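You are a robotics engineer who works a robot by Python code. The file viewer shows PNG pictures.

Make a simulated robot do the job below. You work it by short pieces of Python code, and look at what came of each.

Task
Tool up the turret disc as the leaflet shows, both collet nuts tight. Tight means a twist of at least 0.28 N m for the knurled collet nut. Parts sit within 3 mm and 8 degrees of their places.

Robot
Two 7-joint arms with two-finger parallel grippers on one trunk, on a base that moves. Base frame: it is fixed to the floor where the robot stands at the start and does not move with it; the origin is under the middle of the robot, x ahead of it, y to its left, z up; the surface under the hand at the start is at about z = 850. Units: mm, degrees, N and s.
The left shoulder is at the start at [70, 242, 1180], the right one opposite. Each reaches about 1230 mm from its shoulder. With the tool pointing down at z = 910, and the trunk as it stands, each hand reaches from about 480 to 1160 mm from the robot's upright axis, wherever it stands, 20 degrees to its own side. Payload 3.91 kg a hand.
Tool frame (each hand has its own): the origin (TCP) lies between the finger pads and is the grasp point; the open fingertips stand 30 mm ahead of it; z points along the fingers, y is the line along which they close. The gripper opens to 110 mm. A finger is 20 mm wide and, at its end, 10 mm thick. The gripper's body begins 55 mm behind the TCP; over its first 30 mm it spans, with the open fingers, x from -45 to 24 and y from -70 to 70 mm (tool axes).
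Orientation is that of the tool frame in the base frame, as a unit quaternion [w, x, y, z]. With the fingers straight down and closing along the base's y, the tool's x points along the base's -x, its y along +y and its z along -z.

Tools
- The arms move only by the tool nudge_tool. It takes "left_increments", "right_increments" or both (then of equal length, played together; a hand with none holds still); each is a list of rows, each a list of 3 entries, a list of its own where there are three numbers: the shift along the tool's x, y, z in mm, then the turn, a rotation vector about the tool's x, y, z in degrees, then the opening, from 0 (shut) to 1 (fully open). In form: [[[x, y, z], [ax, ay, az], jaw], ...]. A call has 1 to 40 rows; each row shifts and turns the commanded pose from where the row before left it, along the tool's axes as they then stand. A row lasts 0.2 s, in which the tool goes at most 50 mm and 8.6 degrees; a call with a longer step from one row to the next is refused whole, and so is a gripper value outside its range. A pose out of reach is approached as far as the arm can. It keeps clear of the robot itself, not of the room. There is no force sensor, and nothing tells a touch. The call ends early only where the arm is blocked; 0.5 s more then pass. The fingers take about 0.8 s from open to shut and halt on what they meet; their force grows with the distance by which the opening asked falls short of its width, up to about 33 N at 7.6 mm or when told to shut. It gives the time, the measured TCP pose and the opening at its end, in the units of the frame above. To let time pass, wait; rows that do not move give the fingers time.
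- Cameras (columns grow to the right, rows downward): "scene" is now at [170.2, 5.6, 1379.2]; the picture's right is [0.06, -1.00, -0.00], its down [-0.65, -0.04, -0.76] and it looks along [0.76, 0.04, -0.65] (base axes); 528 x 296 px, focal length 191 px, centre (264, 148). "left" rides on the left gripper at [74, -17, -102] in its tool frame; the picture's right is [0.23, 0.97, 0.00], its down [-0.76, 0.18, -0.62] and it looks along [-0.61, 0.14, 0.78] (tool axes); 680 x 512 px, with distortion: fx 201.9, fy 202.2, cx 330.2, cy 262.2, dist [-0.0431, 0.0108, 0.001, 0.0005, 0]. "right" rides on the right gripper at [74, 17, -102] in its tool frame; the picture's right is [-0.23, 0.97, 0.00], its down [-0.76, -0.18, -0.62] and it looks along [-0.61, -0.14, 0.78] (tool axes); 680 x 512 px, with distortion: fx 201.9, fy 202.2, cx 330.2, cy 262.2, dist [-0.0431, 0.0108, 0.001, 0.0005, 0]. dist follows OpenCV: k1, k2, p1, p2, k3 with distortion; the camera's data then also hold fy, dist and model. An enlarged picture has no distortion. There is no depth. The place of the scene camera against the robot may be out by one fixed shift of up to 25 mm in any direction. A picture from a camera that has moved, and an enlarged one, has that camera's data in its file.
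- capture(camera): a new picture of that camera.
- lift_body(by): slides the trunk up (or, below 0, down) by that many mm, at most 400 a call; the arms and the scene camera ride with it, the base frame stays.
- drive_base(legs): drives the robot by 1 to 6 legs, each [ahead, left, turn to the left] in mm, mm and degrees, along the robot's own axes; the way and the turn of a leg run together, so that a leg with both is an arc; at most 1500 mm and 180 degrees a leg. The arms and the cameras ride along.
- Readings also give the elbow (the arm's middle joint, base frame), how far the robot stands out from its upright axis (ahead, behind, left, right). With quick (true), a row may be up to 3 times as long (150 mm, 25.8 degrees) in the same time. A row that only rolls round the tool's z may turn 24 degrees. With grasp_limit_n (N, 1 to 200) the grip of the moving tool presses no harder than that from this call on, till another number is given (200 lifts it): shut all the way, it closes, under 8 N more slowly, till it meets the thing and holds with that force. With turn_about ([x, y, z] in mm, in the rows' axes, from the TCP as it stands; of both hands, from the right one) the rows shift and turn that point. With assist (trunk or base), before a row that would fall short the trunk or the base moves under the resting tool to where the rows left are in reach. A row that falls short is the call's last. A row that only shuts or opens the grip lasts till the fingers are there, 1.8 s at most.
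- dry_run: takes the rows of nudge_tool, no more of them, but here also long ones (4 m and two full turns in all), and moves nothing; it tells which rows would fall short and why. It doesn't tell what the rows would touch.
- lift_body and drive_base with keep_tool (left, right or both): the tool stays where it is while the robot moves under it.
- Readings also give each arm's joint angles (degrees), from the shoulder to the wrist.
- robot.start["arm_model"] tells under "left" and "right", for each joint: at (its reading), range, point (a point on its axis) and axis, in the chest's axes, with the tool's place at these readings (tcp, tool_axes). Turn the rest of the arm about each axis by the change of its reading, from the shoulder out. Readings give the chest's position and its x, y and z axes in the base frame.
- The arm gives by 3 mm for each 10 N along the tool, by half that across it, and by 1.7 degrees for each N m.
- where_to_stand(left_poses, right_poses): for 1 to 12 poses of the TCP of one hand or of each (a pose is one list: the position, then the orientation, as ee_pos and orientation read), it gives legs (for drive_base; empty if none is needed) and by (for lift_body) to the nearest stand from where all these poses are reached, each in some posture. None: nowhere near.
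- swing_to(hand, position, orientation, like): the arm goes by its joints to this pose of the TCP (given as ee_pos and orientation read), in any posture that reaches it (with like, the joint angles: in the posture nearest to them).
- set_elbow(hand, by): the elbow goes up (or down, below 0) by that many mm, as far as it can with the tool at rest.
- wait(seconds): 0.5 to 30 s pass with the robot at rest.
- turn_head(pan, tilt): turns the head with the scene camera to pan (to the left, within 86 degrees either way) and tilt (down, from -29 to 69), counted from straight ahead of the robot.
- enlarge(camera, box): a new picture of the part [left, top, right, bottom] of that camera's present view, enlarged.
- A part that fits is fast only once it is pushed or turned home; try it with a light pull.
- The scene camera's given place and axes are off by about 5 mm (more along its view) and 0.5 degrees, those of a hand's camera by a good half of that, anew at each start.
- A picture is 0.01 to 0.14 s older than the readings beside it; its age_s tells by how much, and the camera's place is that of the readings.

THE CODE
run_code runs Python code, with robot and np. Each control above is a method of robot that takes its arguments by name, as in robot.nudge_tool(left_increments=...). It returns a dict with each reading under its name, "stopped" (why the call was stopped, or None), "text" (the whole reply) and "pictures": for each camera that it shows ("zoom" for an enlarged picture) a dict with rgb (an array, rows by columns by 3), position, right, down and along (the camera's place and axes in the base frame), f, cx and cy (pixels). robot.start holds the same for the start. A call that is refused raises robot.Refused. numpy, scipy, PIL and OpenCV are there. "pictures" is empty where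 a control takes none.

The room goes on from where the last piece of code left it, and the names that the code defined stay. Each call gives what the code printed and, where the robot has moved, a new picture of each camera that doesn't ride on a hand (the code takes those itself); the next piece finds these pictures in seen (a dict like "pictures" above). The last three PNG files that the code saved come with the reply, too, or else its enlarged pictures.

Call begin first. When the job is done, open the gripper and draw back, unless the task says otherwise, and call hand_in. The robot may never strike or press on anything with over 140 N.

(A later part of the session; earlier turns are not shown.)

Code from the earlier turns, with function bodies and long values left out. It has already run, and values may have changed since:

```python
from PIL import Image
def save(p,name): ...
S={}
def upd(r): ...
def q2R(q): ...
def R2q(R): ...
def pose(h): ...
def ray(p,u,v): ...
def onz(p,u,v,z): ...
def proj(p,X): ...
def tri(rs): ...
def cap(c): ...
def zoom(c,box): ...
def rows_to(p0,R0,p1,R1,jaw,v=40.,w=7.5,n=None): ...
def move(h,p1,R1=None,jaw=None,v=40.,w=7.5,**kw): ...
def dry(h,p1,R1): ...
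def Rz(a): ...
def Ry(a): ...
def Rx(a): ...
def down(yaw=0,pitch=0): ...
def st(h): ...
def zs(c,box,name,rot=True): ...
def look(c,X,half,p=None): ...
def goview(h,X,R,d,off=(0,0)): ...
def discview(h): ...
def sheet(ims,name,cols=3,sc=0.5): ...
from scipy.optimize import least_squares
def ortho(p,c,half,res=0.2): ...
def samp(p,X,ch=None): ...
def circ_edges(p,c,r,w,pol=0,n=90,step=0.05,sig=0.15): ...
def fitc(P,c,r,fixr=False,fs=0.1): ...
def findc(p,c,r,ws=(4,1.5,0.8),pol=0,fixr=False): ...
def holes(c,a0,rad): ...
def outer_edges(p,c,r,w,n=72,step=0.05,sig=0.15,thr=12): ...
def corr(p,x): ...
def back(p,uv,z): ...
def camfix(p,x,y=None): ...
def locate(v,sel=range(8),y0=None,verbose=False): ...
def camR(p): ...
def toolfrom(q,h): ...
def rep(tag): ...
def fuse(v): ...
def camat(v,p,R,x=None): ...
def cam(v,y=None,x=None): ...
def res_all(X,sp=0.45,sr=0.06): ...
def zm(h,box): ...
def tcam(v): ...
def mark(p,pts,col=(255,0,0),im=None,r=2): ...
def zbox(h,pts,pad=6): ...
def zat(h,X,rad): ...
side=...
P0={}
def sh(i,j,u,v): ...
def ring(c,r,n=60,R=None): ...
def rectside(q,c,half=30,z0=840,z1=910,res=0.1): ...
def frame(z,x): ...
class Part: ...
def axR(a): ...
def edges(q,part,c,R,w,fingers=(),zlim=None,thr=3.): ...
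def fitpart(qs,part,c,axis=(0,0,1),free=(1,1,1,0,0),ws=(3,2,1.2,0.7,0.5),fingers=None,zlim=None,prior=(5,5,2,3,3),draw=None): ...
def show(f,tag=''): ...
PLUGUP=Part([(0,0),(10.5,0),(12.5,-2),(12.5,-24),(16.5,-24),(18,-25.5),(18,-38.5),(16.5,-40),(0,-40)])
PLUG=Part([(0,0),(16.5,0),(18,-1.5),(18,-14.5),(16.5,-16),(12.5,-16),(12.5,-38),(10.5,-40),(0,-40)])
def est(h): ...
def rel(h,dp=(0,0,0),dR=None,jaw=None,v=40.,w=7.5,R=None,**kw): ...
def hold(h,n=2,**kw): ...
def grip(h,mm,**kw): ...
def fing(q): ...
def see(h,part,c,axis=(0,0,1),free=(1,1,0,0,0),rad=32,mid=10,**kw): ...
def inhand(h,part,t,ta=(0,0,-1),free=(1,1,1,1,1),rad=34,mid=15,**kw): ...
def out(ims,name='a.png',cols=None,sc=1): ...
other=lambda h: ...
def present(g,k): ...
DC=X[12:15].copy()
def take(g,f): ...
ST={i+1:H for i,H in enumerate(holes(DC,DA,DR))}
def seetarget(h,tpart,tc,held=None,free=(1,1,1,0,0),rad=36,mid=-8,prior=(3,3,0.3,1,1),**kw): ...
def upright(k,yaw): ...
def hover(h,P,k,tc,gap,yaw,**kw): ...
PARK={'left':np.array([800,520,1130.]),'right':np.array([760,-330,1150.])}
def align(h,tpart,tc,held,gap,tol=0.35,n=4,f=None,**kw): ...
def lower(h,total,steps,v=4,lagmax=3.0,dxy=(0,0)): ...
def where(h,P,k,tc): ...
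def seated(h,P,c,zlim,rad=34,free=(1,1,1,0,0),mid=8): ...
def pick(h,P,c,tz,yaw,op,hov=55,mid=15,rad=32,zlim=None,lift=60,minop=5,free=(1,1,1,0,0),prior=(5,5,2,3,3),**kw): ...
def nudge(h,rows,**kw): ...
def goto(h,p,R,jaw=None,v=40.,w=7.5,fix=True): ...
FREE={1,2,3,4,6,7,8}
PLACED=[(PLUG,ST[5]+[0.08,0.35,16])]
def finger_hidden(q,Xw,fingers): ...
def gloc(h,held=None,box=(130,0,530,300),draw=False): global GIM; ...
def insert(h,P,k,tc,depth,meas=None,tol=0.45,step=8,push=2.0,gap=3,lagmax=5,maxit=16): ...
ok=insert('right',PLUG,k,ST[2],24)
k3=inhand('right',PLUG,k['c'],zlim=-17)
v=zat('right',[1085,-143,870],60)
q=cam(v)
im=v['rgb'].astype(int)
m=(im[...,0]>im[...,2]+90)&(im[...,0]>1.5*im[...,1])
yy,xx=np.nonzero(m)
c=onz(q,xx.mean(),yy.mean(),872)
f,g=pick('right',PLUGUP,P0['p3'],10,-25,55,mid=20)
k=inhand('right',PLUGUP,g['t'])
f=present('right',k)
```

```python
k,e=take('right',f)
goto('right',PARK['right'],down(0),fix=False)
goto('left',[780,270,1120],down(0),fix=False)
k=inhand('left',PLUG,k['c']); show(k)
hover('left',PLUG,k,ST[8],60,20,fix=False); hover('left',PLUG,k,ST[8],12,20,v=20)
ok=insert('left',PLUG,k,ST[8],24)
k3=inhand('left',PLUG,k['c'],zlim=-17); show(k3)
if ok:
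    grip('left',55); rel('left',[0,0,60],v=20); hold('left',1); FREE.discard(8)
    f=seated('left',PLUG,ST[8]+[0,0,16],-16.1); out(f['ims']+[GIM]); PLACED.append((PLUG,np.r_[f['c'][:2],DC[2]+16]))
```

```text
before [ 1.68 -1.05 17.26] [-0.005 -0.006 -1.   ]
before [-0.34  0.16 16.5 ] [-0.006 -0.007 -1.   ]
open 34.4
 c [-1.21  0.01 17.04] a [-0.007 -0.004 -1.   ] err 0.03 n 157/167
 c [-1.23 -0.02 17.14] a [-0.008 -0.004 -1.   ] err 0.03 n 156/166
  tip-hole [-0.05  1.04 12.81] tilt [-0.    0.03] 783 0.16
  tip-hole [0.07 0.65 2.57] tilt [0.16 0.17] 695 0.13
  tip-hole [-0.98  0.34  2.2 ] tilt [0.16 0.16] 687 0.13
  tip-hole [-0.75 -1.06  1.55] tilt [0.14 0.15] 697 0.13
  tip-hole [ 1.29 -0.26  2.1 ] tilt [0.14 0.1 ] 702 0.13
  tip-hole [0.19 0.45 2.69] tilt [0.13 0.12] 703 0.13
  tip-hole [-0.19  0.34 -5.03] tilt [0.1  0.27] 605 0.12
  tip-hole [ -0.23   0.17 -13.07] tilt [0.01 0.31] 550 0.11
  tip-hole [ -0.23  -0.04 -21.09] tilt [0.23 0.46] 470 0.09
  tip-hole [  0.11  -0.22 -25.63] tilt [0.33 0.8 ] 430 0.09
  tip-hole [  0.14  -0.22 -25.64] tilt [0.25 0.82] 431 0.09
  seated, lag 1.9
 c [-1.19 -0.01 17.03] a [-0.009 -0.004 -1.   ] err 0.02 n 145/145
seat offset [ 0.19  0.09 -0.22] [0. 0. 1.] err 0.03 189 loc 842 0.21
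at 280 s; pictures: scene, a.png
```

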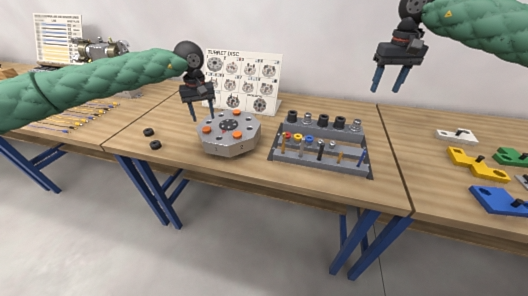

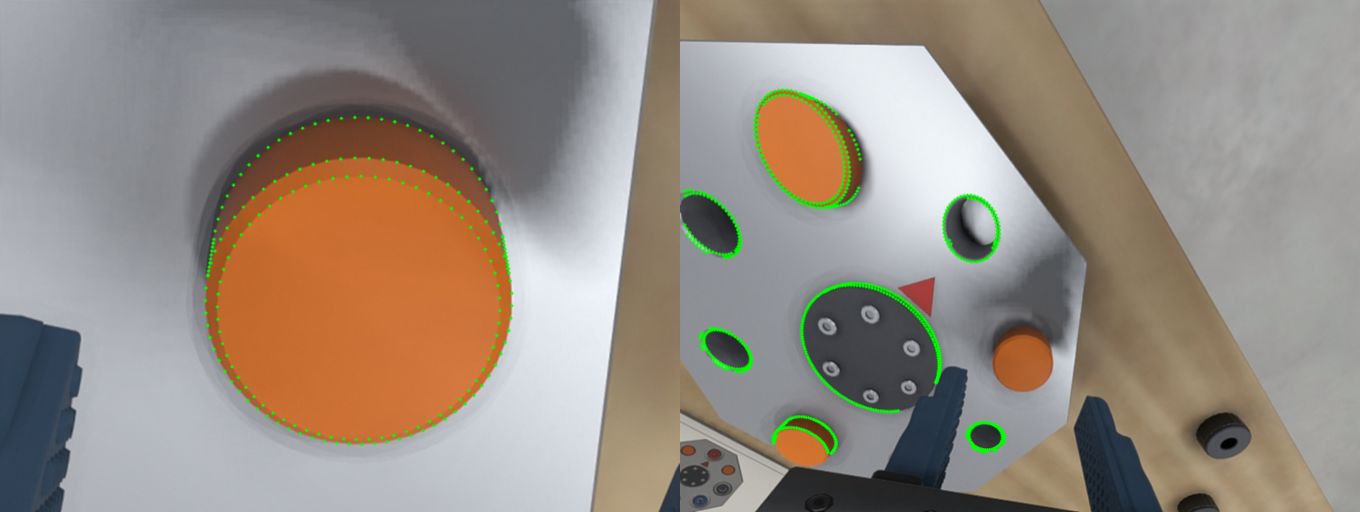

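```python
goto('left',[790,300,1100],down(20),fix=False); goto('left',PARK['left'],down(0),fix=False)
HOLDER=Part([(12.9,-34),(12.9,-1.2),(14,0),(21.2,0),(22,-0.8),(22,-36),(24,-36),(25,-37),(25,-44),(12.5,-44),(12.5,-82),(10.5,-84),(0,-84),(0,-34)],skip=(0,))
P0.update(holdA=np.array([928.8,-74,940.]),holdB=np.array([900,-206.8,940.]),holdC=np.array([885.9,-273.3,940.]),chuckA=np.array([914,-140.5,943.]),chuckB=np.array([871.5,-339.8,943.]))
goto('right',[900,-170,1050],down(-50),fix=False)
goto('right',P0['holdB']+[0,0,70],down(-102))
ims=[]
for n in('holdA','holdB','holdC'):
    f=see('right',HOLDER,P0[n],free=(1,1,1,0,0),rad=38,mid=20,zlim=-44.1,prior=(5,5,2,1,1)); show(f,n); ims+=f['ims']; P0[n]=f['c']
for i,n in((0,'holdA'),(1,'holdB'),(1,'holdC')):
    f=fitpart(cam(side[i]),HOLDER,P0[n],zlim=-44.1); show(f,n); ims+=f['ims']
out(ims,cols=3,sc=0.8)
```

```text
holdA c [929.87 -74.87 940.44] a [0. 0. 1.] err 0.12 n 239/523
holdB c [ 900.91 -208.51  941.78] a [0. 0. 1.] err 0.12 n 447/527
holdC c [ 886.38 -274.88  941.85] a [0. 0. 1.] err 0.15 n 398/501
holdA c [931.51 -74.45 941.22] a [0. 0. 1.] err 0.10 n 373/507
holdB c [ 902.01 -208.5   941.35] a [0. 0. 1.] err 0.07 n 368/508
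holdC c [ 887.47 -275.49  941.32] a [0. 0. 1.] err 0.08 n 360/507
at 290 s; pictures: scene, a.png
```

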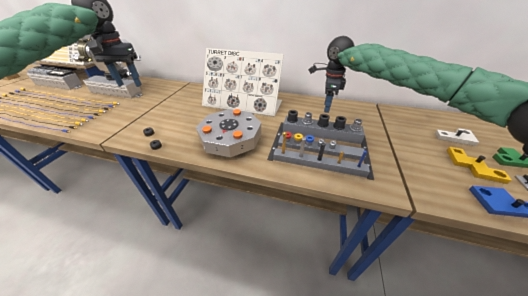

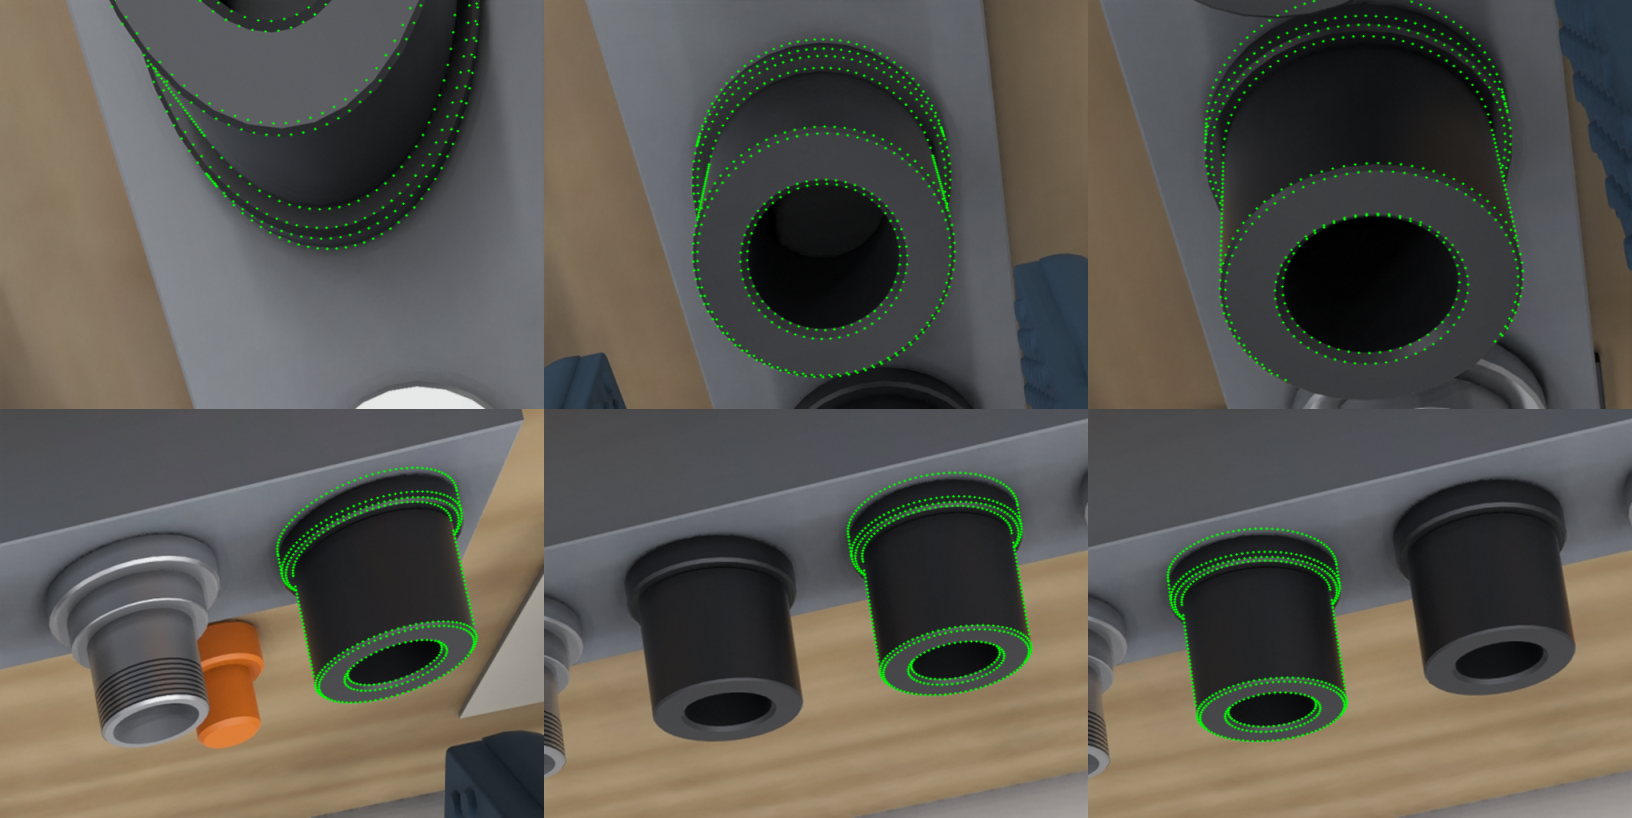

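```python
def refine(P,qs,cs,zlim,fingers=None,it=3,w=0.8,fixz=(),axis=(0,0,1)):
    fingers=fingers or [()]*len(qs); cs=[np.array(c,float) for c in cs]
    for _ in range(it):
        Es=[]
        for i,q in enumerate(qs):
            f=fitpart(q,P,cs[i],zlim=zlim,fingers=fingers[i],ws=(1.5,0.8,0.5),prior=(5,5,1,1,1)); cs[i]=f['c']; Es.append(edges(q,P,f['c'],np.eye(3),w,fingers[i],zlim))
        prof=P.prof.copy()
        for k_ in range(len(prof)):
            if sum((e[5]==k_).sum() for e in Es)<12: continue
            def res(x):
                o=[]
                for q,c,e in zip(qs,cs,Es):
                    m=e[5]==k_
                    if m.any():
                        Pp=e[0][m].copy(); Pp[:,:2]*=(prof[k_,0]+x[0])/prof[k_,0]; Pp[:,2]+=x[1]*(prof[k_,1]!=0)
                        o.append(((proj(q,c+Pp)-e[2][m])*e[1][m]).sum(1)/e[3])
                return np.concatenate(o+[0.3*x])
            x=least_squares(res,[0,0],loss='cauchy',f_scale=0.2).x; prof[k_]+=[x[0],x[1]*(prof[k_,1]!=0)]
        P=Part(prof,P.skip)
    print(P.prof.round(2).tolist()); return P,cs
HOLDER=Part([(12.9,-34),(12.9,-1.2),(14.1,0),(21,0),(22,-1),(22,-34),(24,-34),(25,-35),(25,-42),(12.5,-42),(12.5,-80),(10.5,-82),(0,-82),(0,-34)],skip=(0,))
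vB=cam(zat('right',P0['holdB']-[0,0,20],38)); vC=cam(zat('right',P0['holdC']-[0,0,20],38)); vK=cam(zat('right',P0['chuckA']-[0,0,20],38))
_,cs=refine(HOLDER,[vB,cam(side[1]),cam(side[1]),cam(side[0])],[P0['holdB'],P0['holdB'],P0['holdC'],P0['holdA']],-42.5); print(np.array(cs).round(1))
CHUCK=Part([(9,-28),(12.2,0),(14.5,0),(15.5,-1),(15.5,-28),(19.5,-28),(20,-28.5),(20,-38),(24,-38),(25,-39),(25,-46),(12.5,-46),(12.5,-84),(10.5,-86),(0,-86),(0,-28)],skip=(0,))
C2,cs=refine(CHUCK,[vK,cam(side[0])],[P0['chuckA']+[1,-1,2]]*2,-46.5,w=1.0); print(np.array(cs).round(1))
ims=[]
for q,P,c,zl_ in((vB,HOLDER,P0['holdB'],-42.1),(cam(side[1]),HOLDER,P0['holdB'],-42.1),(vK,C2,cs[0],-46.5),(cam(side[0]),C2,cs[1],-46.5)):
    f=fitpart(q,P,c,zlim=zl_); show(f); ims+=f['ims']
out(ims)
```

```text
[[12.9, -34.0], [12.7, -1.24], [13.9, 0.0], [21.46, 0.0], [21.96, -0.71], [21.87, -34.29], [24.28, -34.07], [24.92, -35.09], [24.85, -41.92], [12.5, -42.0], [12.5, -80.0], [10.5, -82.0], [0.0, -82.0], [0.0, -34.0]]
[[ 900.8 -208.5  941.6]
 [ 900.5 -208.   942. ]
 [ 886.  -274.7  942. ]
 [ 929.9  -74.5  941.9]]
[[9.0, -28.0], [12.34, 0.0], [14.68, 0.0], [15.55, -1.48], [15.76, -27.95], [19.58, -27.96], [19.93, -28.53], [20.22, -36.98], [24.16, -37.26], [24.27, -38.63], [25.25, -45.31], [12.5, -46.0], [12.5, -84.0], [10.5, -86.0], [0.0, -86.0], [0.0, -28.0]]
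[[ 915.5 -141.9  945.1]
 [ 920.6 -141.9  941.9]]
 c [ 900.84 -208.61  941.69] a [0. 0. 1.] err 0.07 n 428/525
 c [ 900.48 -208.02  941.97] a [0. 0. 1.] err 0.16 n 469/506
 c [ 915.51 -141.9   944.99] a [0. 0. 1.] err 0.06 n 560/558
 c [ 920.62 -141.93  941.89] a [0. 0. 1.] err 0.08 n 450/547
at 290 s; pictures: a.png
```

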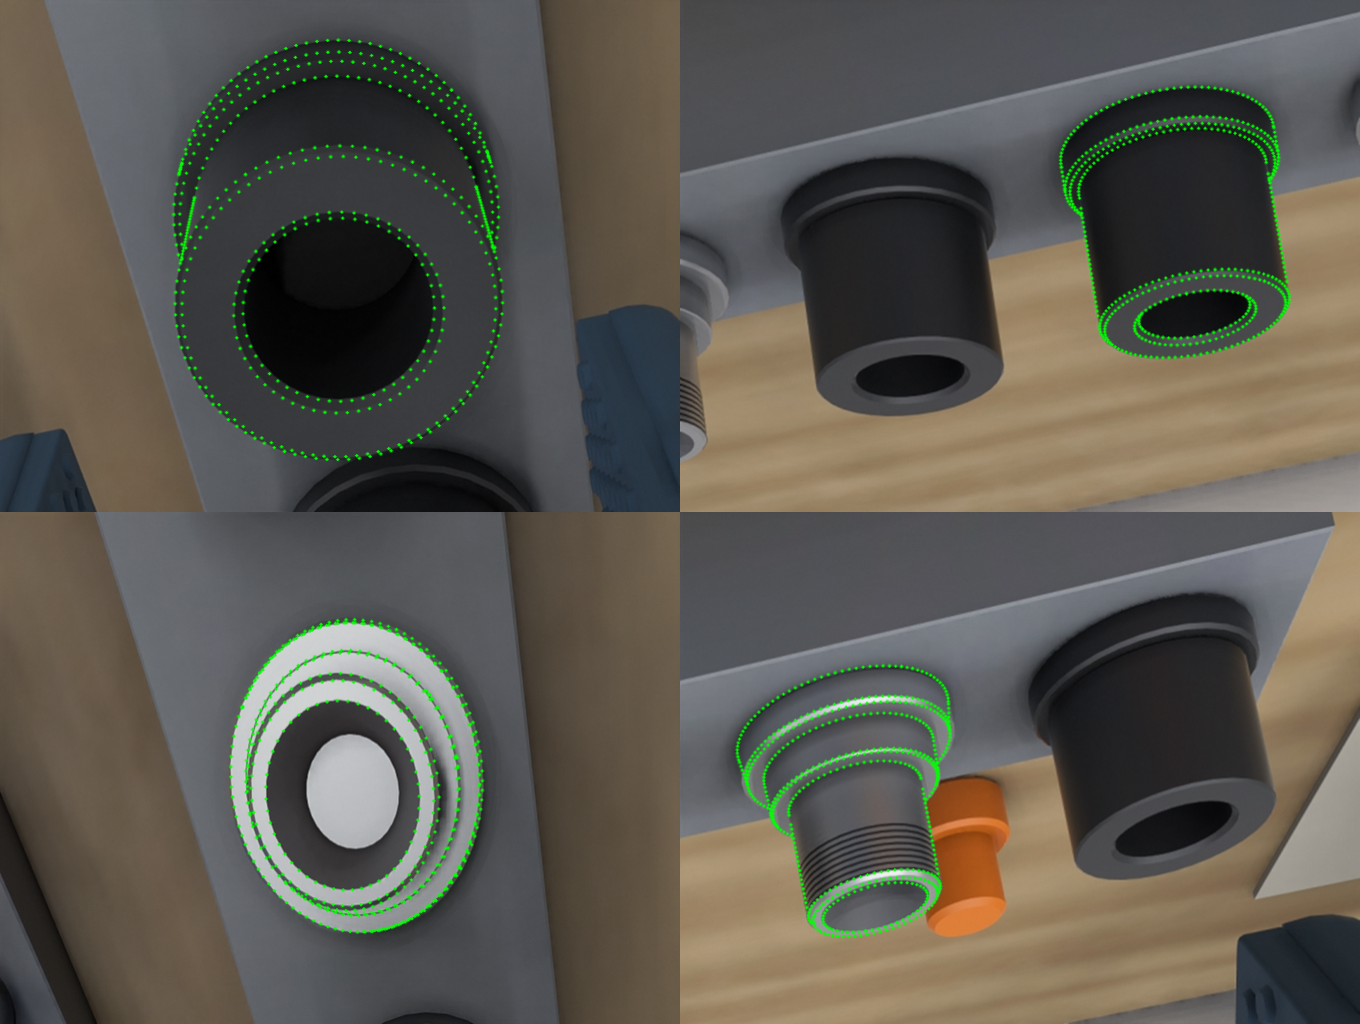

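```python
def mkholder(L): return Part([(12.75,-34),(12.75,-1.2),(13.9,0),(21.4,0),(22,-0.6),(22,-34),(24.2,-34),(25,-35),(25,-42),(12.5,-42),(12.5,-40-L),(10.5,-42-L),(0,-42-L),(0,-34)],skip=(0,))
HOLDER=mkholder(40)
for n in('holdA','holdB','holdC'): P0[n][2]=942
P0['holdA'][:2]=[930,-75]
f,g=pick('right',HOLDER,P0['holdA'],2,-102,64,mid=20,rad=38,zlim=-42.1,prior=(5,5,1,1,1),lift=0)
k0=inhand('right',HOLDER,g['t'],zlim=-42.1,rad=40,mid=20); show(k0)
p0=pose('right')[0]; rel('right',[0,0,20],v=5); hold('right',1); print(pose('right')[0]-p0)
rel('right',[0,0,60],v=10); hold('right',1); print(pose('right')[0]-p0)
k=inhand('right',HOLDER,g['t'],zlim=-42.1,rad=40,mid=20); show(k); st('right')
zs_=look('scene',pose('right')[0]-[0,0,50],35)
out(g['ims']+k['ims']); save(zs_,'b.png')
```

```text
hover c [929.61 -74.79 942.24] a [0. 0. 1.] err 0.05 n 454/526
 at grip [-3.64  0.03  0.95] err 0.04
 at grip [-0.34 -0.2   1.51] err 0.04
 open 43.9
 c [-0.37  0.09  1.73] a [ 0.     0.001 -1.   ] err 0.04 n 409/434
[ 0.4 -3.7 21.7]
[ 1.5 -4.2 80.4]
 c [-0.48  0.09  2.09] a [-0.027  0.001 -1.   ] err 0.05 n 428/436
right [ 930.5  -77.7 1023.6] z [ 0.001 -0.004 -1.   ] yaw -101.7 open 43.9 J [91.1, 25.5, -85.4, 76.3, -90.8, 94.7, -27.5] t 299.7
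at 300 s; pictures: scene, a.png, b.png
```

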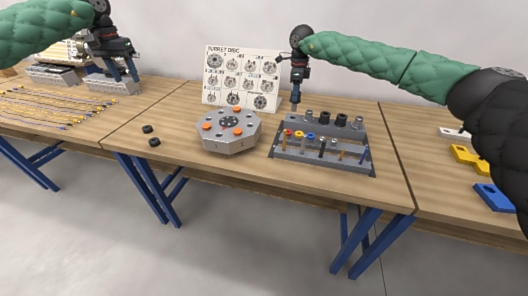

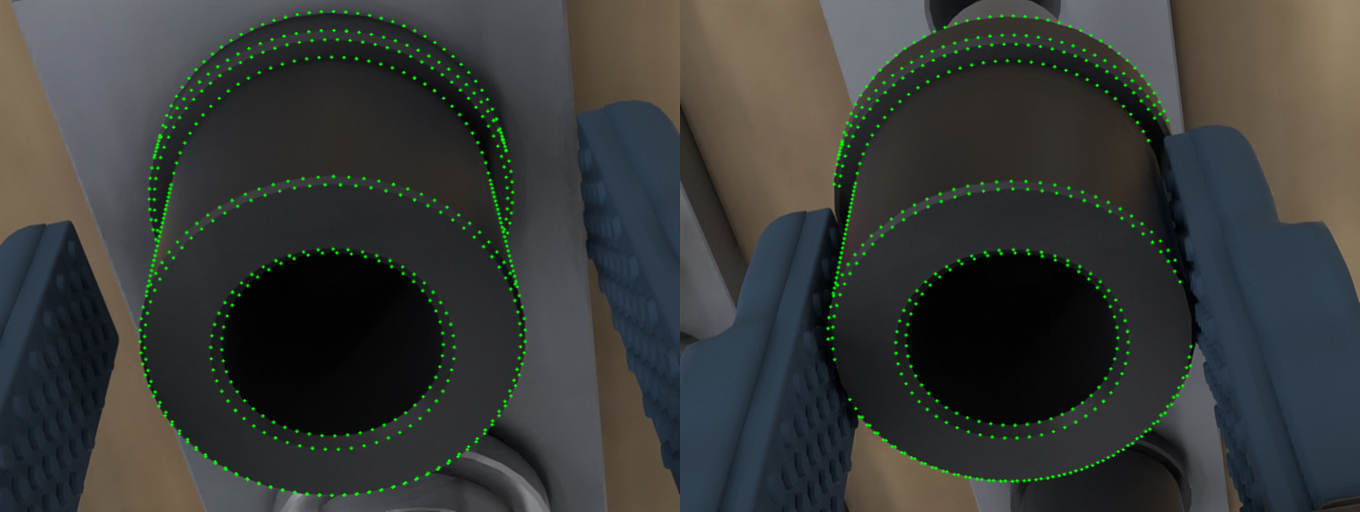

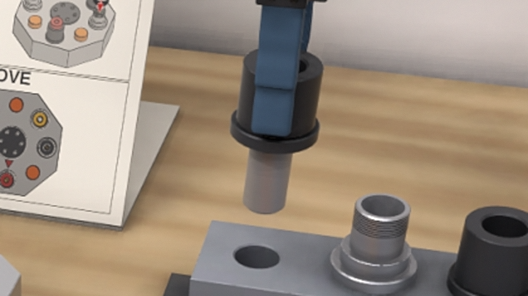

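```python
OBS=(np.array([880,500,1050.]),frame([0,-1,-0.25],[-1,0,0]))
print(dry('left',*OBS)); goto('left',*OBS,jaw=1,fix=False)
rel('right',[0,0,40])
hover('right',HOLDER,k,ST[6],70,-57,fix=False); hover('right',HOLDER,k,ST[6],25,-57,v=15)
k=inhand('right',HOLDER,k['c'],k['a'],zlim=-42.1,rad=40,mid=20); show(k)
p,R=est('right'); c=p+R@k['c']; a=R@k['a']
def sideview(c,rad,h='left'):
    hold(h,1); return cam(zat(h,c,rad))
q=sideview(c-45*a,65); f=fitpart(q,HOLDER,c,a,free=(1,1,1,1,1),zlim=-42.1,prior=(2,2,2,1,1)); show(f); print(c,a)
Image.fromarray(rectside(q,f['c'],40,f['c'][2]-110,f['c'][2]+10,0.15)).save('b.png'); out(f['ims']+k['ims'])
```

```text
every row is in reach
 c [-0.47  0.07  2.9 ] a [-0.027  0.001 -1.   ] err 0.05 n 423/439
 c [ 913.11  242.78 1035.73] a [ 0.    -0.003  1.   ] err 0.09 n 400/481
[ 912.21806984  243.86211341 1035.33847266] [ 0.00162808 -0.00149681  0.99999755]
at 308 s; pictures: scene, b.png, a.png
```

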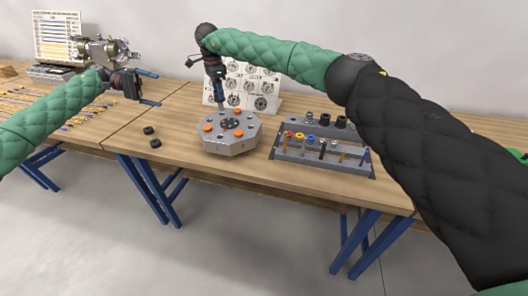

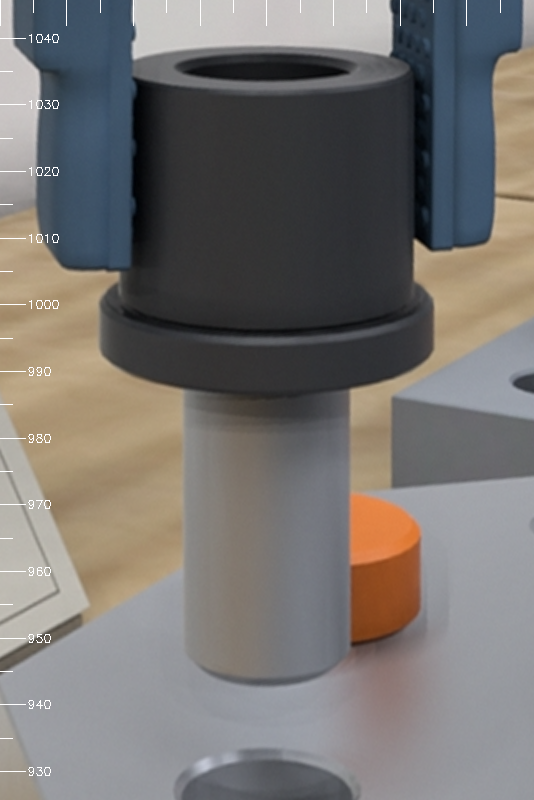

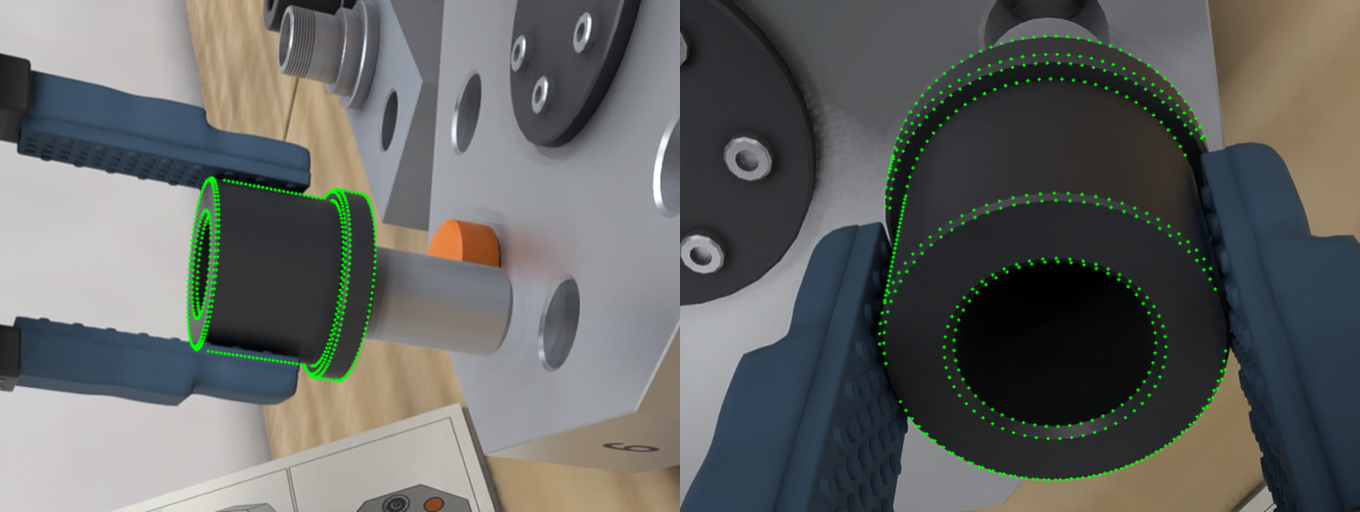

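```python
HOLDER=mkholder(47)
def mk_meas(h,P,k,tc,**kw):
    def meas():
        k2=inhand(h,P,k['c'],k['a'],ws=(1.5,0.8,0.5),**kw); k.update(k2)
        print('  hand',k['c'].round(2),k['a'].round(3),'%.2f'%k['err'],end='')
        return where(h,P,k,tc)
    return meas
ok=insert('right',HOLDER,k,ST[6],47,meas=mk_meas('right',HOLDER,k,ST[6],zlim=-42.1,rad=40,mid=20),step=10)
q=sideview(ST[6]+[0,0,30],60); out([q['rgb'],GIM])
```

```text
hand [-0.47  0.08  2.95] [-0.027  0.001 -1.   ] 0.05  tip-hole [ 0.67 -0.24 18.33] tilt [ 0.16 -0.04] 917 0.16
  hand [-0.47  0.07  3.08] [-0.027  0.001 -1.   ] 0.04  tip-hole [ 1.39 -0.19  3.33] tilt [ 0.15 -0.02] 923 0.15
  hand [-0.45  0.08  3.14] [-0.027  0.    -1.   ] 0.05  tip-hole [ 0.66 -0.03  2.58] tilt [ 0.15 -0.05] 916 0.15
  hand [-0.46  0.07  3.21] [-0.027  0.001 -1.   ] 0.04  tip-hole [ 0.31 -0.02  2.97] tilt [ 0.15 -0.06] 913 0.16
  hand [-0.47  0.08  3.28] [-0.027  0.001 -1.   ] 0.04  tip-hole [ 0.05 -0.06 -3.45] tilt [-0.19 -0.09] 909 0.16
  hand [-0.44  0.08  3.3 ] [-0.023  0.001 -1.   ] 0.05  tip-hole [  0.42   0.01 -10.19] tilt [-0.47  0.18] 896 0.15
  hand [-0.42  0.08  3.4 ] [-0.013  0.001 -1.   ] 0.04  tip-hole [  0.42  -0.2  -20.73] tilt [-0.56  0.72] 836 0.14
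  hand [-0.42  0.08  3.44] [-0.015  0.    -1.   ] 0.04  tip-hole [  0.56  -0.28 -29.35] tilt [-0.78  0.45] 757 0.14
  hand [-0.42  0.08  3.48] [-0.012  0.    -1.   ] 0.04  tip-hole [  0.77  -0.28 -39.17] tilt [-0.82  0.48] 675 0.13
  hand [-0.45  0.09  3.42] [-0.017  0.    -1.   ] 0.05  tip-hole [  0.7   -0.41 -46.93] tilt [-0.83  0.37] 588 0.14
  seated, lag 2.1
at 318 s; pictures: scene, a.png
```

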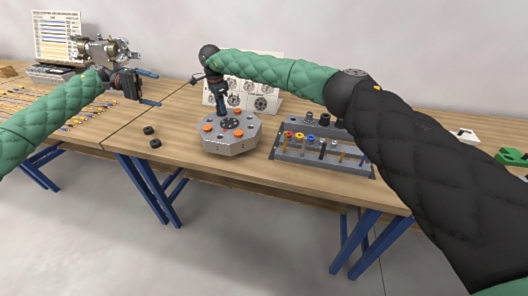

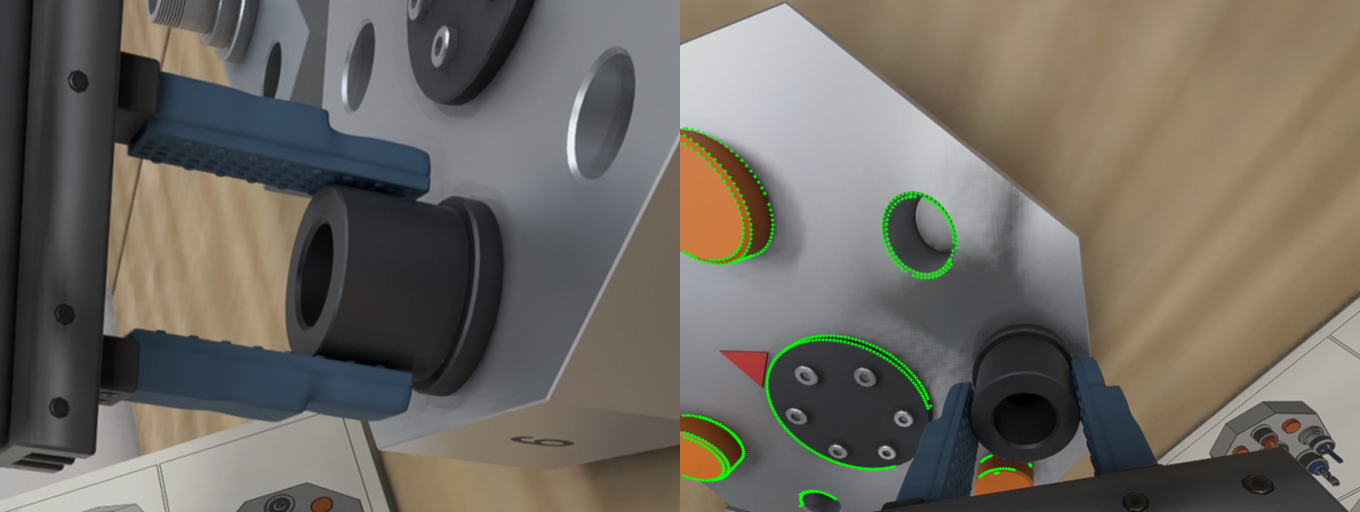

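```python
def release(h,P,stn,H,op,up=70,rad=38):
    grip(h,op); rel(h,[0,0,up],v=20); hold(h,1); FREE.discard(stn)
    f=seated(h,P,ST[stn]+[0,0,H],-H-0.1,rad=rad,mid=H/2); PLACED.append((P,np.r_[f['c'][:2],DC[2]+H])); return f
f6=release('right',HOLDER,6,42,66)
def pull(h,steps,v=5):
    p0,R0=est(h)
    for s_ in steps:
        p,R=est(h); d=(p0-p)[:2]; d=d*0.7 if np.hypot(*d)>0.9 else d*0
        rel(h,[d[0],d[1],s_],R=R0,v=v); hold(h,1); print('  up',(est(h)[0]-p0).round(1),S['chest position'])
goto('right',[900,100,1070],down(-80),fix=False)
goto('right',P0['holdB']+[0,0,110],down(-102),fix=False)
f,g=pick('right',HOLDER,P0['holdB'],0,-102,64,mid=20,rad=38,zlim=-42.1,prior=(5,5,1,1,1),lift=0)
pull('right',[5,10,15,20]); rel('right',[0,0,70])
k=inhand('right',HOLDER,g['t'],zlim=-42.1,rad=40,mid=20); show(k)
out(f6['ims']+k['ims'])
```

```text
seat offset [ 0.25 -0.08  0.13] [0. 0. 1.] err 0.06 475 loc 1013 0.18
hover c [ 900.54 -208.19  942.84] a [0. 0. 1.] err 0.05 n 458/527
 at grip [ 0.95  1.13 -1.31] err 0.04
 at grip [ 0.04 -0.26  0.85] err 0.04
 open 44.0
  up [0.6 0.6 3.2] [13.4, 3.0, 1176.9]
  up [ 0.1  1.  14. ] [12.5, 1.9, 1176.8]
  up [ 0.6  1.6 32.1] [12.9, 2.1, 1176.8]
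  up [-0.3 -0.6 49.9] [13.0, 2.0, 1176.8]
 c [0.17 0.08 0.88] a [ 0.012  0.    -1.   ] err 0.04 n 424/434
at 337 s; pictures: scene, a.png
```

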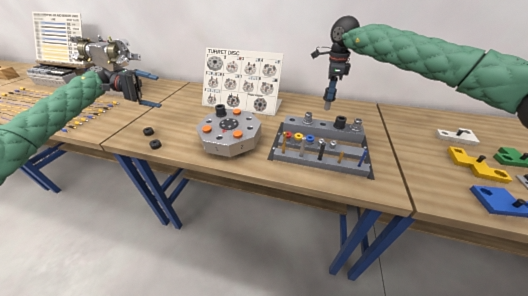

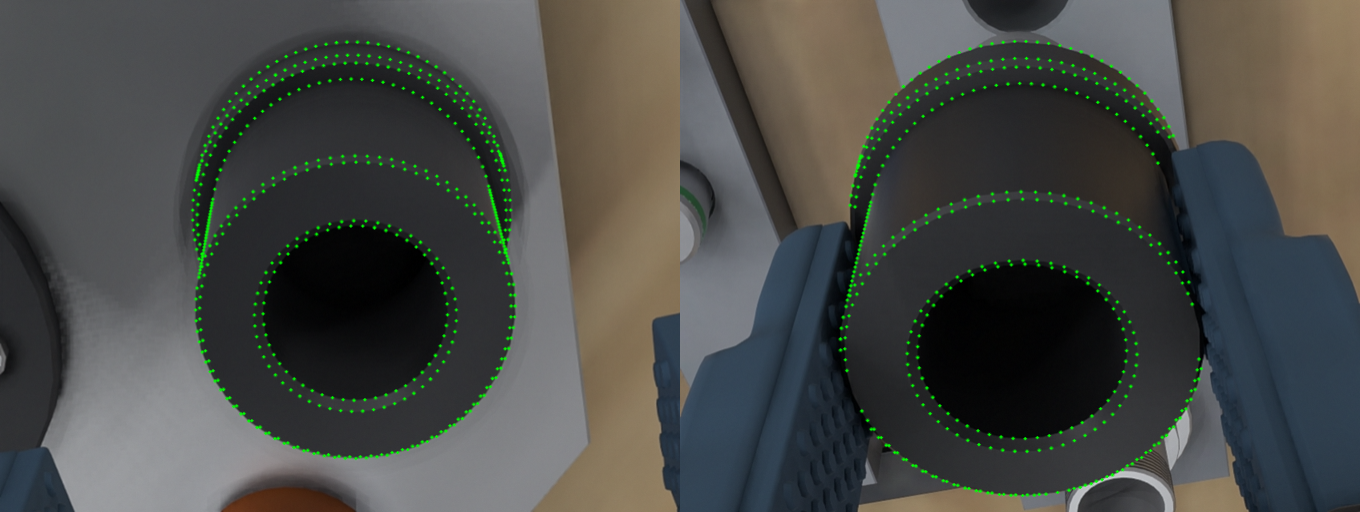

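```python
hover('right',HOLDER,k,ST[4],50,-102,fix=False); hover('right',HOLDER,k,ST[4],12,-102,v=15)
ok=insert('right',HOLDER,k,ST[4],47,meas=mk_meas('right',HOLDER,k,ST[4],zlim=-42.1,rad=40,mid=20),step=10)
q=sideview(ST[4]+[0,0,30],60); ims=[q['rgb'],GIM]
if ok: f4=release('right',HOLDER,4,42,66); ims+=f4['ims']
out(ims,cols=3,sc=0.8)
```

```text
hand [0.15 0.08 1.5 ] [ 0.012  0.001 -1.   ] 0.05  tip-hole [ 0.4  -1.22 12.64] tilt [ 0.03 -0.04] 1061 0.15
  hand [0.14 0.08 1.61] [ 0.012  0.001 -1.   ] 0.04  tip-hole [ 1.03 -0.02  2.76] tilt [ 0.04 -0.  ] 974 0.14
  hand [0.15 0.08 1.72] [ 0.012  0.001 -1.   ] 0.04  tip-hole [-0.31 -0.07  2.74] tilt [ 0.02 -0.02] 971 0.14
  hand [0.11 0.07 1.88] [ 0.01   0.001 -1.   ] 0.05  tip-hole [ 0.12 -0.58 -4.57] tilt [-0.03 -0.19] 909 0.14
  hand [0.11 0.08 1.95] [ 0.006  0.001 -1.   ] 0.05  tip-hole [  0.17  -0.11 -13.57] tilt [-0.37 -0.24] 826 0.12
  hand [0.16 0.09 1.83] [ 0.008  0.001 -1.   ] 0.05  tip-hole [  0.14  -0.45 -23.52] tilt [-0.45 -0.16] 636 0.13
  hand [0.12 0.08 1.96] [ 0.008 -0.    -1.   ] 0.05  tip-hole [  0.31  -0.07 -33.79] tilt [-0.41 -0.06] 605 0.12
  hand [0.15 0.09 1.9 ] [ 0.008 -0.    -1.   ] 0.05  tip-hole [  0.59  -0.63 -43.01] tilt [-0.88  0.14] 558 0.1
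  hand [0.21 0.1  1.78] [ 0.012  0.    -1.   ] 0.05  tip-hole [  0.52  -0.71 -46.33] tilt [-0.69  0.32] 552 0.1
  seated, lag 2.7
seat offset [ 0.18 -0.42 -0.04] [0. 0. 1.] err 0.05 473 loc 1084 0.15
at 355 s; pictures: scene, a.png
```

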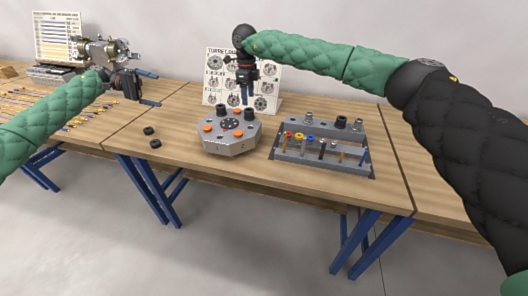

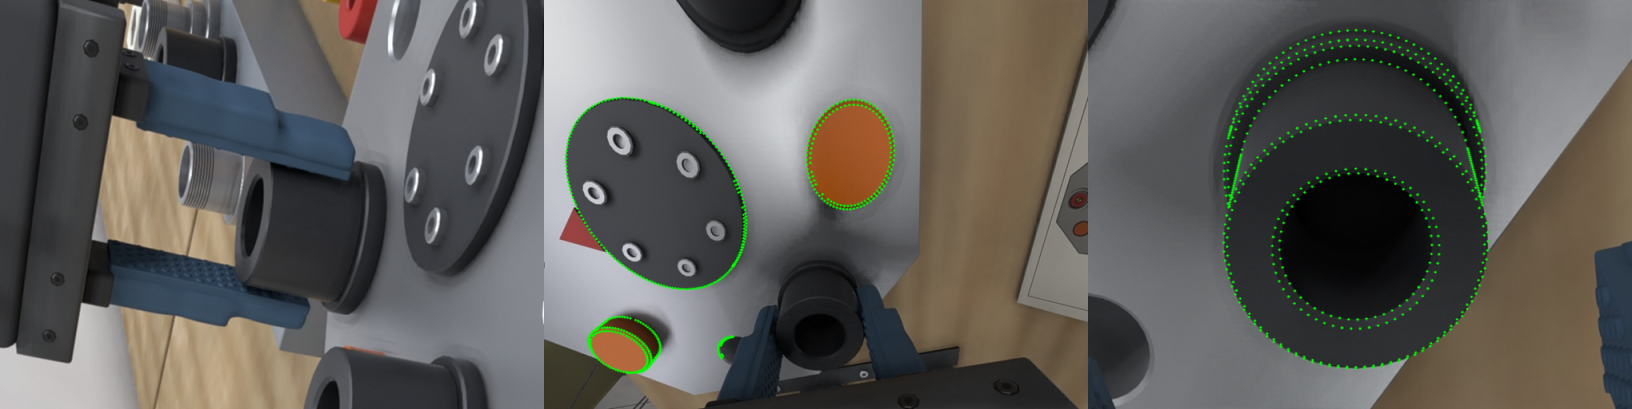

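```python
goto('right',[885,100,1080],down(-102),fix=False)
goto('right',P0['holdC']+[0,0,120],down(-102),fix=False)
f,g=pick('right',HOLDER,P0['holdC'],0,-102,64,mid=20,rad=38,zlim=-42.1,prior=(5,5,1,1,1),lift=0)
pull('right',[5,10,15,20]); rel('right',[0,0,110])
k=inhand('right',HOLDER,g['t'],zlim=-42.1,rad=40,mid=20); show(k)
hover('right',HOLDER,k,ST[1],80,-102,fix=False); hover('right',HOLDER,k,ST[1],12,-102,v=15)
ok=insert('right',HOLDER,k,ST[1],47,meas=mk_meas('right',HOLDER,k,ST[1],zlim=-42.1,rad=40,mid=20),step=10)
q=sideview(ST[1]+[0,0,30],60); ims=[q['rgb'],GIM]
if ok: f1=release('right',HOLDER,1,42,66); ims+=f1['ims']
out(ims,cols=3,sc=0.8)
```

```text
hover c [ 886.37 -274.44  942.1 ] a [0. 0. 1.] err 0.04 n 476/527
 at grip [1.48 0.46 0.72] err 0.04
 at grip [-0.11 -0.5  -0.02] err 0.04
 open 43.7
  up [-0.3  0.1  2.3] [12.1, 0.5, 1182.8]
  up [ 0.6 -0.9 13.5] [12.2, 0.5, 1182.8]
  up [-0.7  0.4 28.7] [12.3, 0.5, 1182.8]
  up [-0.9 -1.  48.1] [12.2, 0.5, 1182.9]
 c [0.08 0.1  0.41] a [ 0.005  0.    -1.   ] err 0.04 n 419/426
  hand [0.03 0.08 0.97] [ 0.005  0.001 -1.   ] 0.04  tip-hole [ 1.69  0.89 11.74] tilt [ 0.14 -0.18] 1267 0.18
  hand [0.04 0.07 1.09] [ 0.005  0.001 -1.   ] 0.04  tip-hole [0.3  0.63 1.58] tilt [-0.09 -0.03] 1107 0.21
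  hand [0.05 0.06 1.2 ] [ 0.005  0.    -1.   ] 0.04  tip-hole [ 0.71 -0.47  1.12] tilt [-0.07 -0.05] 1108 0.18
  hand [0.03 0.08 1.34] [ 0.005  0.001 -1.   ] 0.04  tip-hole [-0.69  0.46  3.  ] tilt [-0.11 -0.02] 1136 0.19
  hand [0.04 0.08 1.42] [ 0.005  0.001 -1.   ] 0.04  tip-hole [ 0.67 -0.51  2.4 ] tilt [-0.12 -0.05] 1132 0.17
  hand [0.04 0.06 1.51] [ 0.005  0.001 -1.   ] 0.04  tip-hole [-0.15  0.57  1.88] tilt [-0.11 -0.01] 1118 0.19
  hand [0.04 0.07 1.71] [ 0.005  0.001 -1.   ] 0.04  tip-hole [ 0.67 -0.42 -3.59] tilt [-0.03 -0.07] 1036 0.19
  hand [0.02 0.08 1.73] [ 0.003  0.001 -1.   ] 0.04  tip-hole [  0.04  -0.43 -11.17] tilt [ 0.29 -0.13] 771 0.19
  hand [0.01 0.08 1.86] [-0.     0.001 -1.   ] 0.04  tip-hole [ -0.29  -0.16 -21.06] tilt [ 0.28 -0.32] 641 0.14
  hand [-0.01  0.06  1.99] [-0.002  0.    -1.   ] 0.04  tip-hole [ -0.32   0.01 -29.67] tilt [ 0.59 -0.38] 574 0.12
  hand [-0.01  0.08  2.06] [-0.006  0.    -1.   ] 0.04  tip-hole [ -0.37   0.28 -37.13] tilt [ 0.38 -0.76] 544 0.11
  held up, lag 4.0
  hand [0.   0.07 2.06] [-0.006  0.    -1.   ] 0.04  tip-hole [ -0.38   0.3  -37.39] tilt [ 0.53 -0.78] 537 0.1
  held up, lag 3.7
  hand [0.   0.06 2.06] [-0.007  0.    -1.   ] 0.04  tip-hole [ -0.35   0.3  -37.47] tilt [ 0.5  -0.76] 539 0.11
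  held up, lag 3.6
  hand [-0.    0.06  2.07] [-0.007  0.    -1.   ] 0.04  tip-hole [ -0.51   0.33 -37.89] tilt [ 0.74 -0.8 ] 538 0.11
  held up, lag 3.2
  hand [0.   0.05 2.09] [-0.005  0.    -1.   ] 0.04  tip-hole [ -0.75   0.32 -39.42] tilt [ 1.12 -0.61] 526 0.11
  hand [0.02 0.04 2.1 ] [-0.001  0.    -1.   ] 0.04  tip-hole [ -0.88   0.22 -46.13] tilt [ 1.05 -0.51] 495 0.1
  held up, lag 2.9
  hand [0.02 0.04 2.09] [-0.002  0.001 -1.   ] 0.04  tip-hole [ -0.89   0.25 -46.18] tilt [ 1.1  -0.53] 493 0.1
  held up, lag 2.8
  hand [0.01 0.04 2.09] [-0.001  0.    -1.   ] 0.04  tip-hole [ -0.88   0.24 -46.21] tilt [ 1.12 -0.5 ] 492 0.1
  held up, lag 2.8
  hand [0.02 0.03 2.09] [-0.002  0.    -1.   ] 0.04  tip-hole [ -0.87   0.23 -46.23] tilt [ 1.12 -0.49] 491 0.1
  held up, lag 2.8
  hand [0.02 0.02 2.1 ] [-0.002  0.001 -1.   ] 0.04  tip-hole [ -0.91   0.28 -46.15] tilt [ 1.16 -0.53] 488 0.11
  held up, lag 2.8
  hand [0.02 0.03 2.1 ] [-0.001  0.    -1.   ] 0.04  tip-hole [ -0.88   0.31 -46.21] tilt [ 1.14 -0.57] 492 0.11
  held up, lag 2.8
  hand [0.01 0.05 2.09] [-0.001  0.    -1.   ] 0.04  tip-hole [ -0.89   0.29 -46.17] tilt [ 1.19 -0.55] 491 0.1
at 396 s; pictures: scene, a.png
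```

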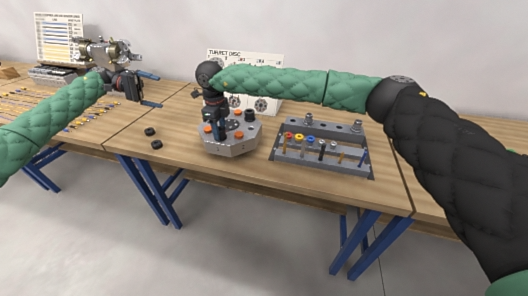

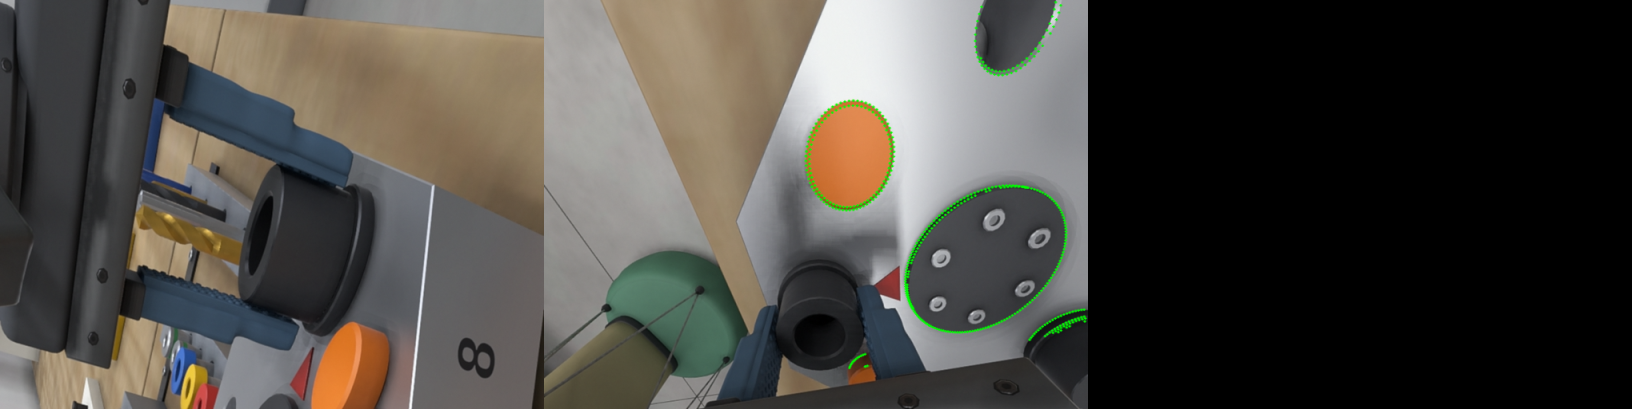

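```python
meas=mk_meas('right',HOLDER,k,ST[1],zlim=-42.1,rad=40,mid=20)
for i in range(4):
    d,ax,p,R=meas(); top=d[:2]+ax[:2]*70; print('   top off',top.round(2))
    if np.hypot(*top)<0.3: break
    rel('right',[-min(3,4*top[0]),-np.clip(3*top[1],-1.5,1.5),0]); hold('right',1)
d,ax,p,R=meas()
f1=release('right',HOLDER,1,42,66)
print(gloc('right')[2].round(2)); out(f1['ims']+[GIM])
```

```text
hand [0.02 0.04 2.09] [-0.001  0.    -1.   ] 0.04  tip-hole [ -0.86   0.3  -46.2 ] tilt [ 1.18 -0.54] 490 0.1
   top off [ 0.58 -0.36]
  hand [0.01 0.02 2.1 ] [-0.001  0.    -1.   ] 0.04  tip-hole [ -0.88   0.32 -46.17] tilt [ 1.17 -0.55] 489 0.1
   top off [ 0.55 -0.35]
  hand [0.02 0.04 2.09] [-0.001  0.    -1.   ] 0.04  tip-hole [ -0.83   0.33 -46.25] tilt [ 1.08 -0.54] 489 0.1
   top off [ 0.49 -0.33]
  hand [0.03 0.05 2.08] [-0.001  0.001 -1.   ] 0.04  tip-hole [ -0.84   0.33 -46.19] tilt [ 1.06 -0.53] 490 0.1
   top off [ 0.45 -0.32]
  hand [0.01 0.05 2.11] [-0.001  0.001 -1.   ] 0.04  tip-hole [ -0.56   0.23 -46.34] tilt [ 0.66 -0.41] 495 0.1
seat offset [ 0.26 -0.37  0.4 ] [0. 0. 1.] err 0.07 461 loc 1447 0.19
[ 0.59  0.47  0.7   0.01  0.27 -0.05]
at 402 s; pictures: scene, a.png
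```

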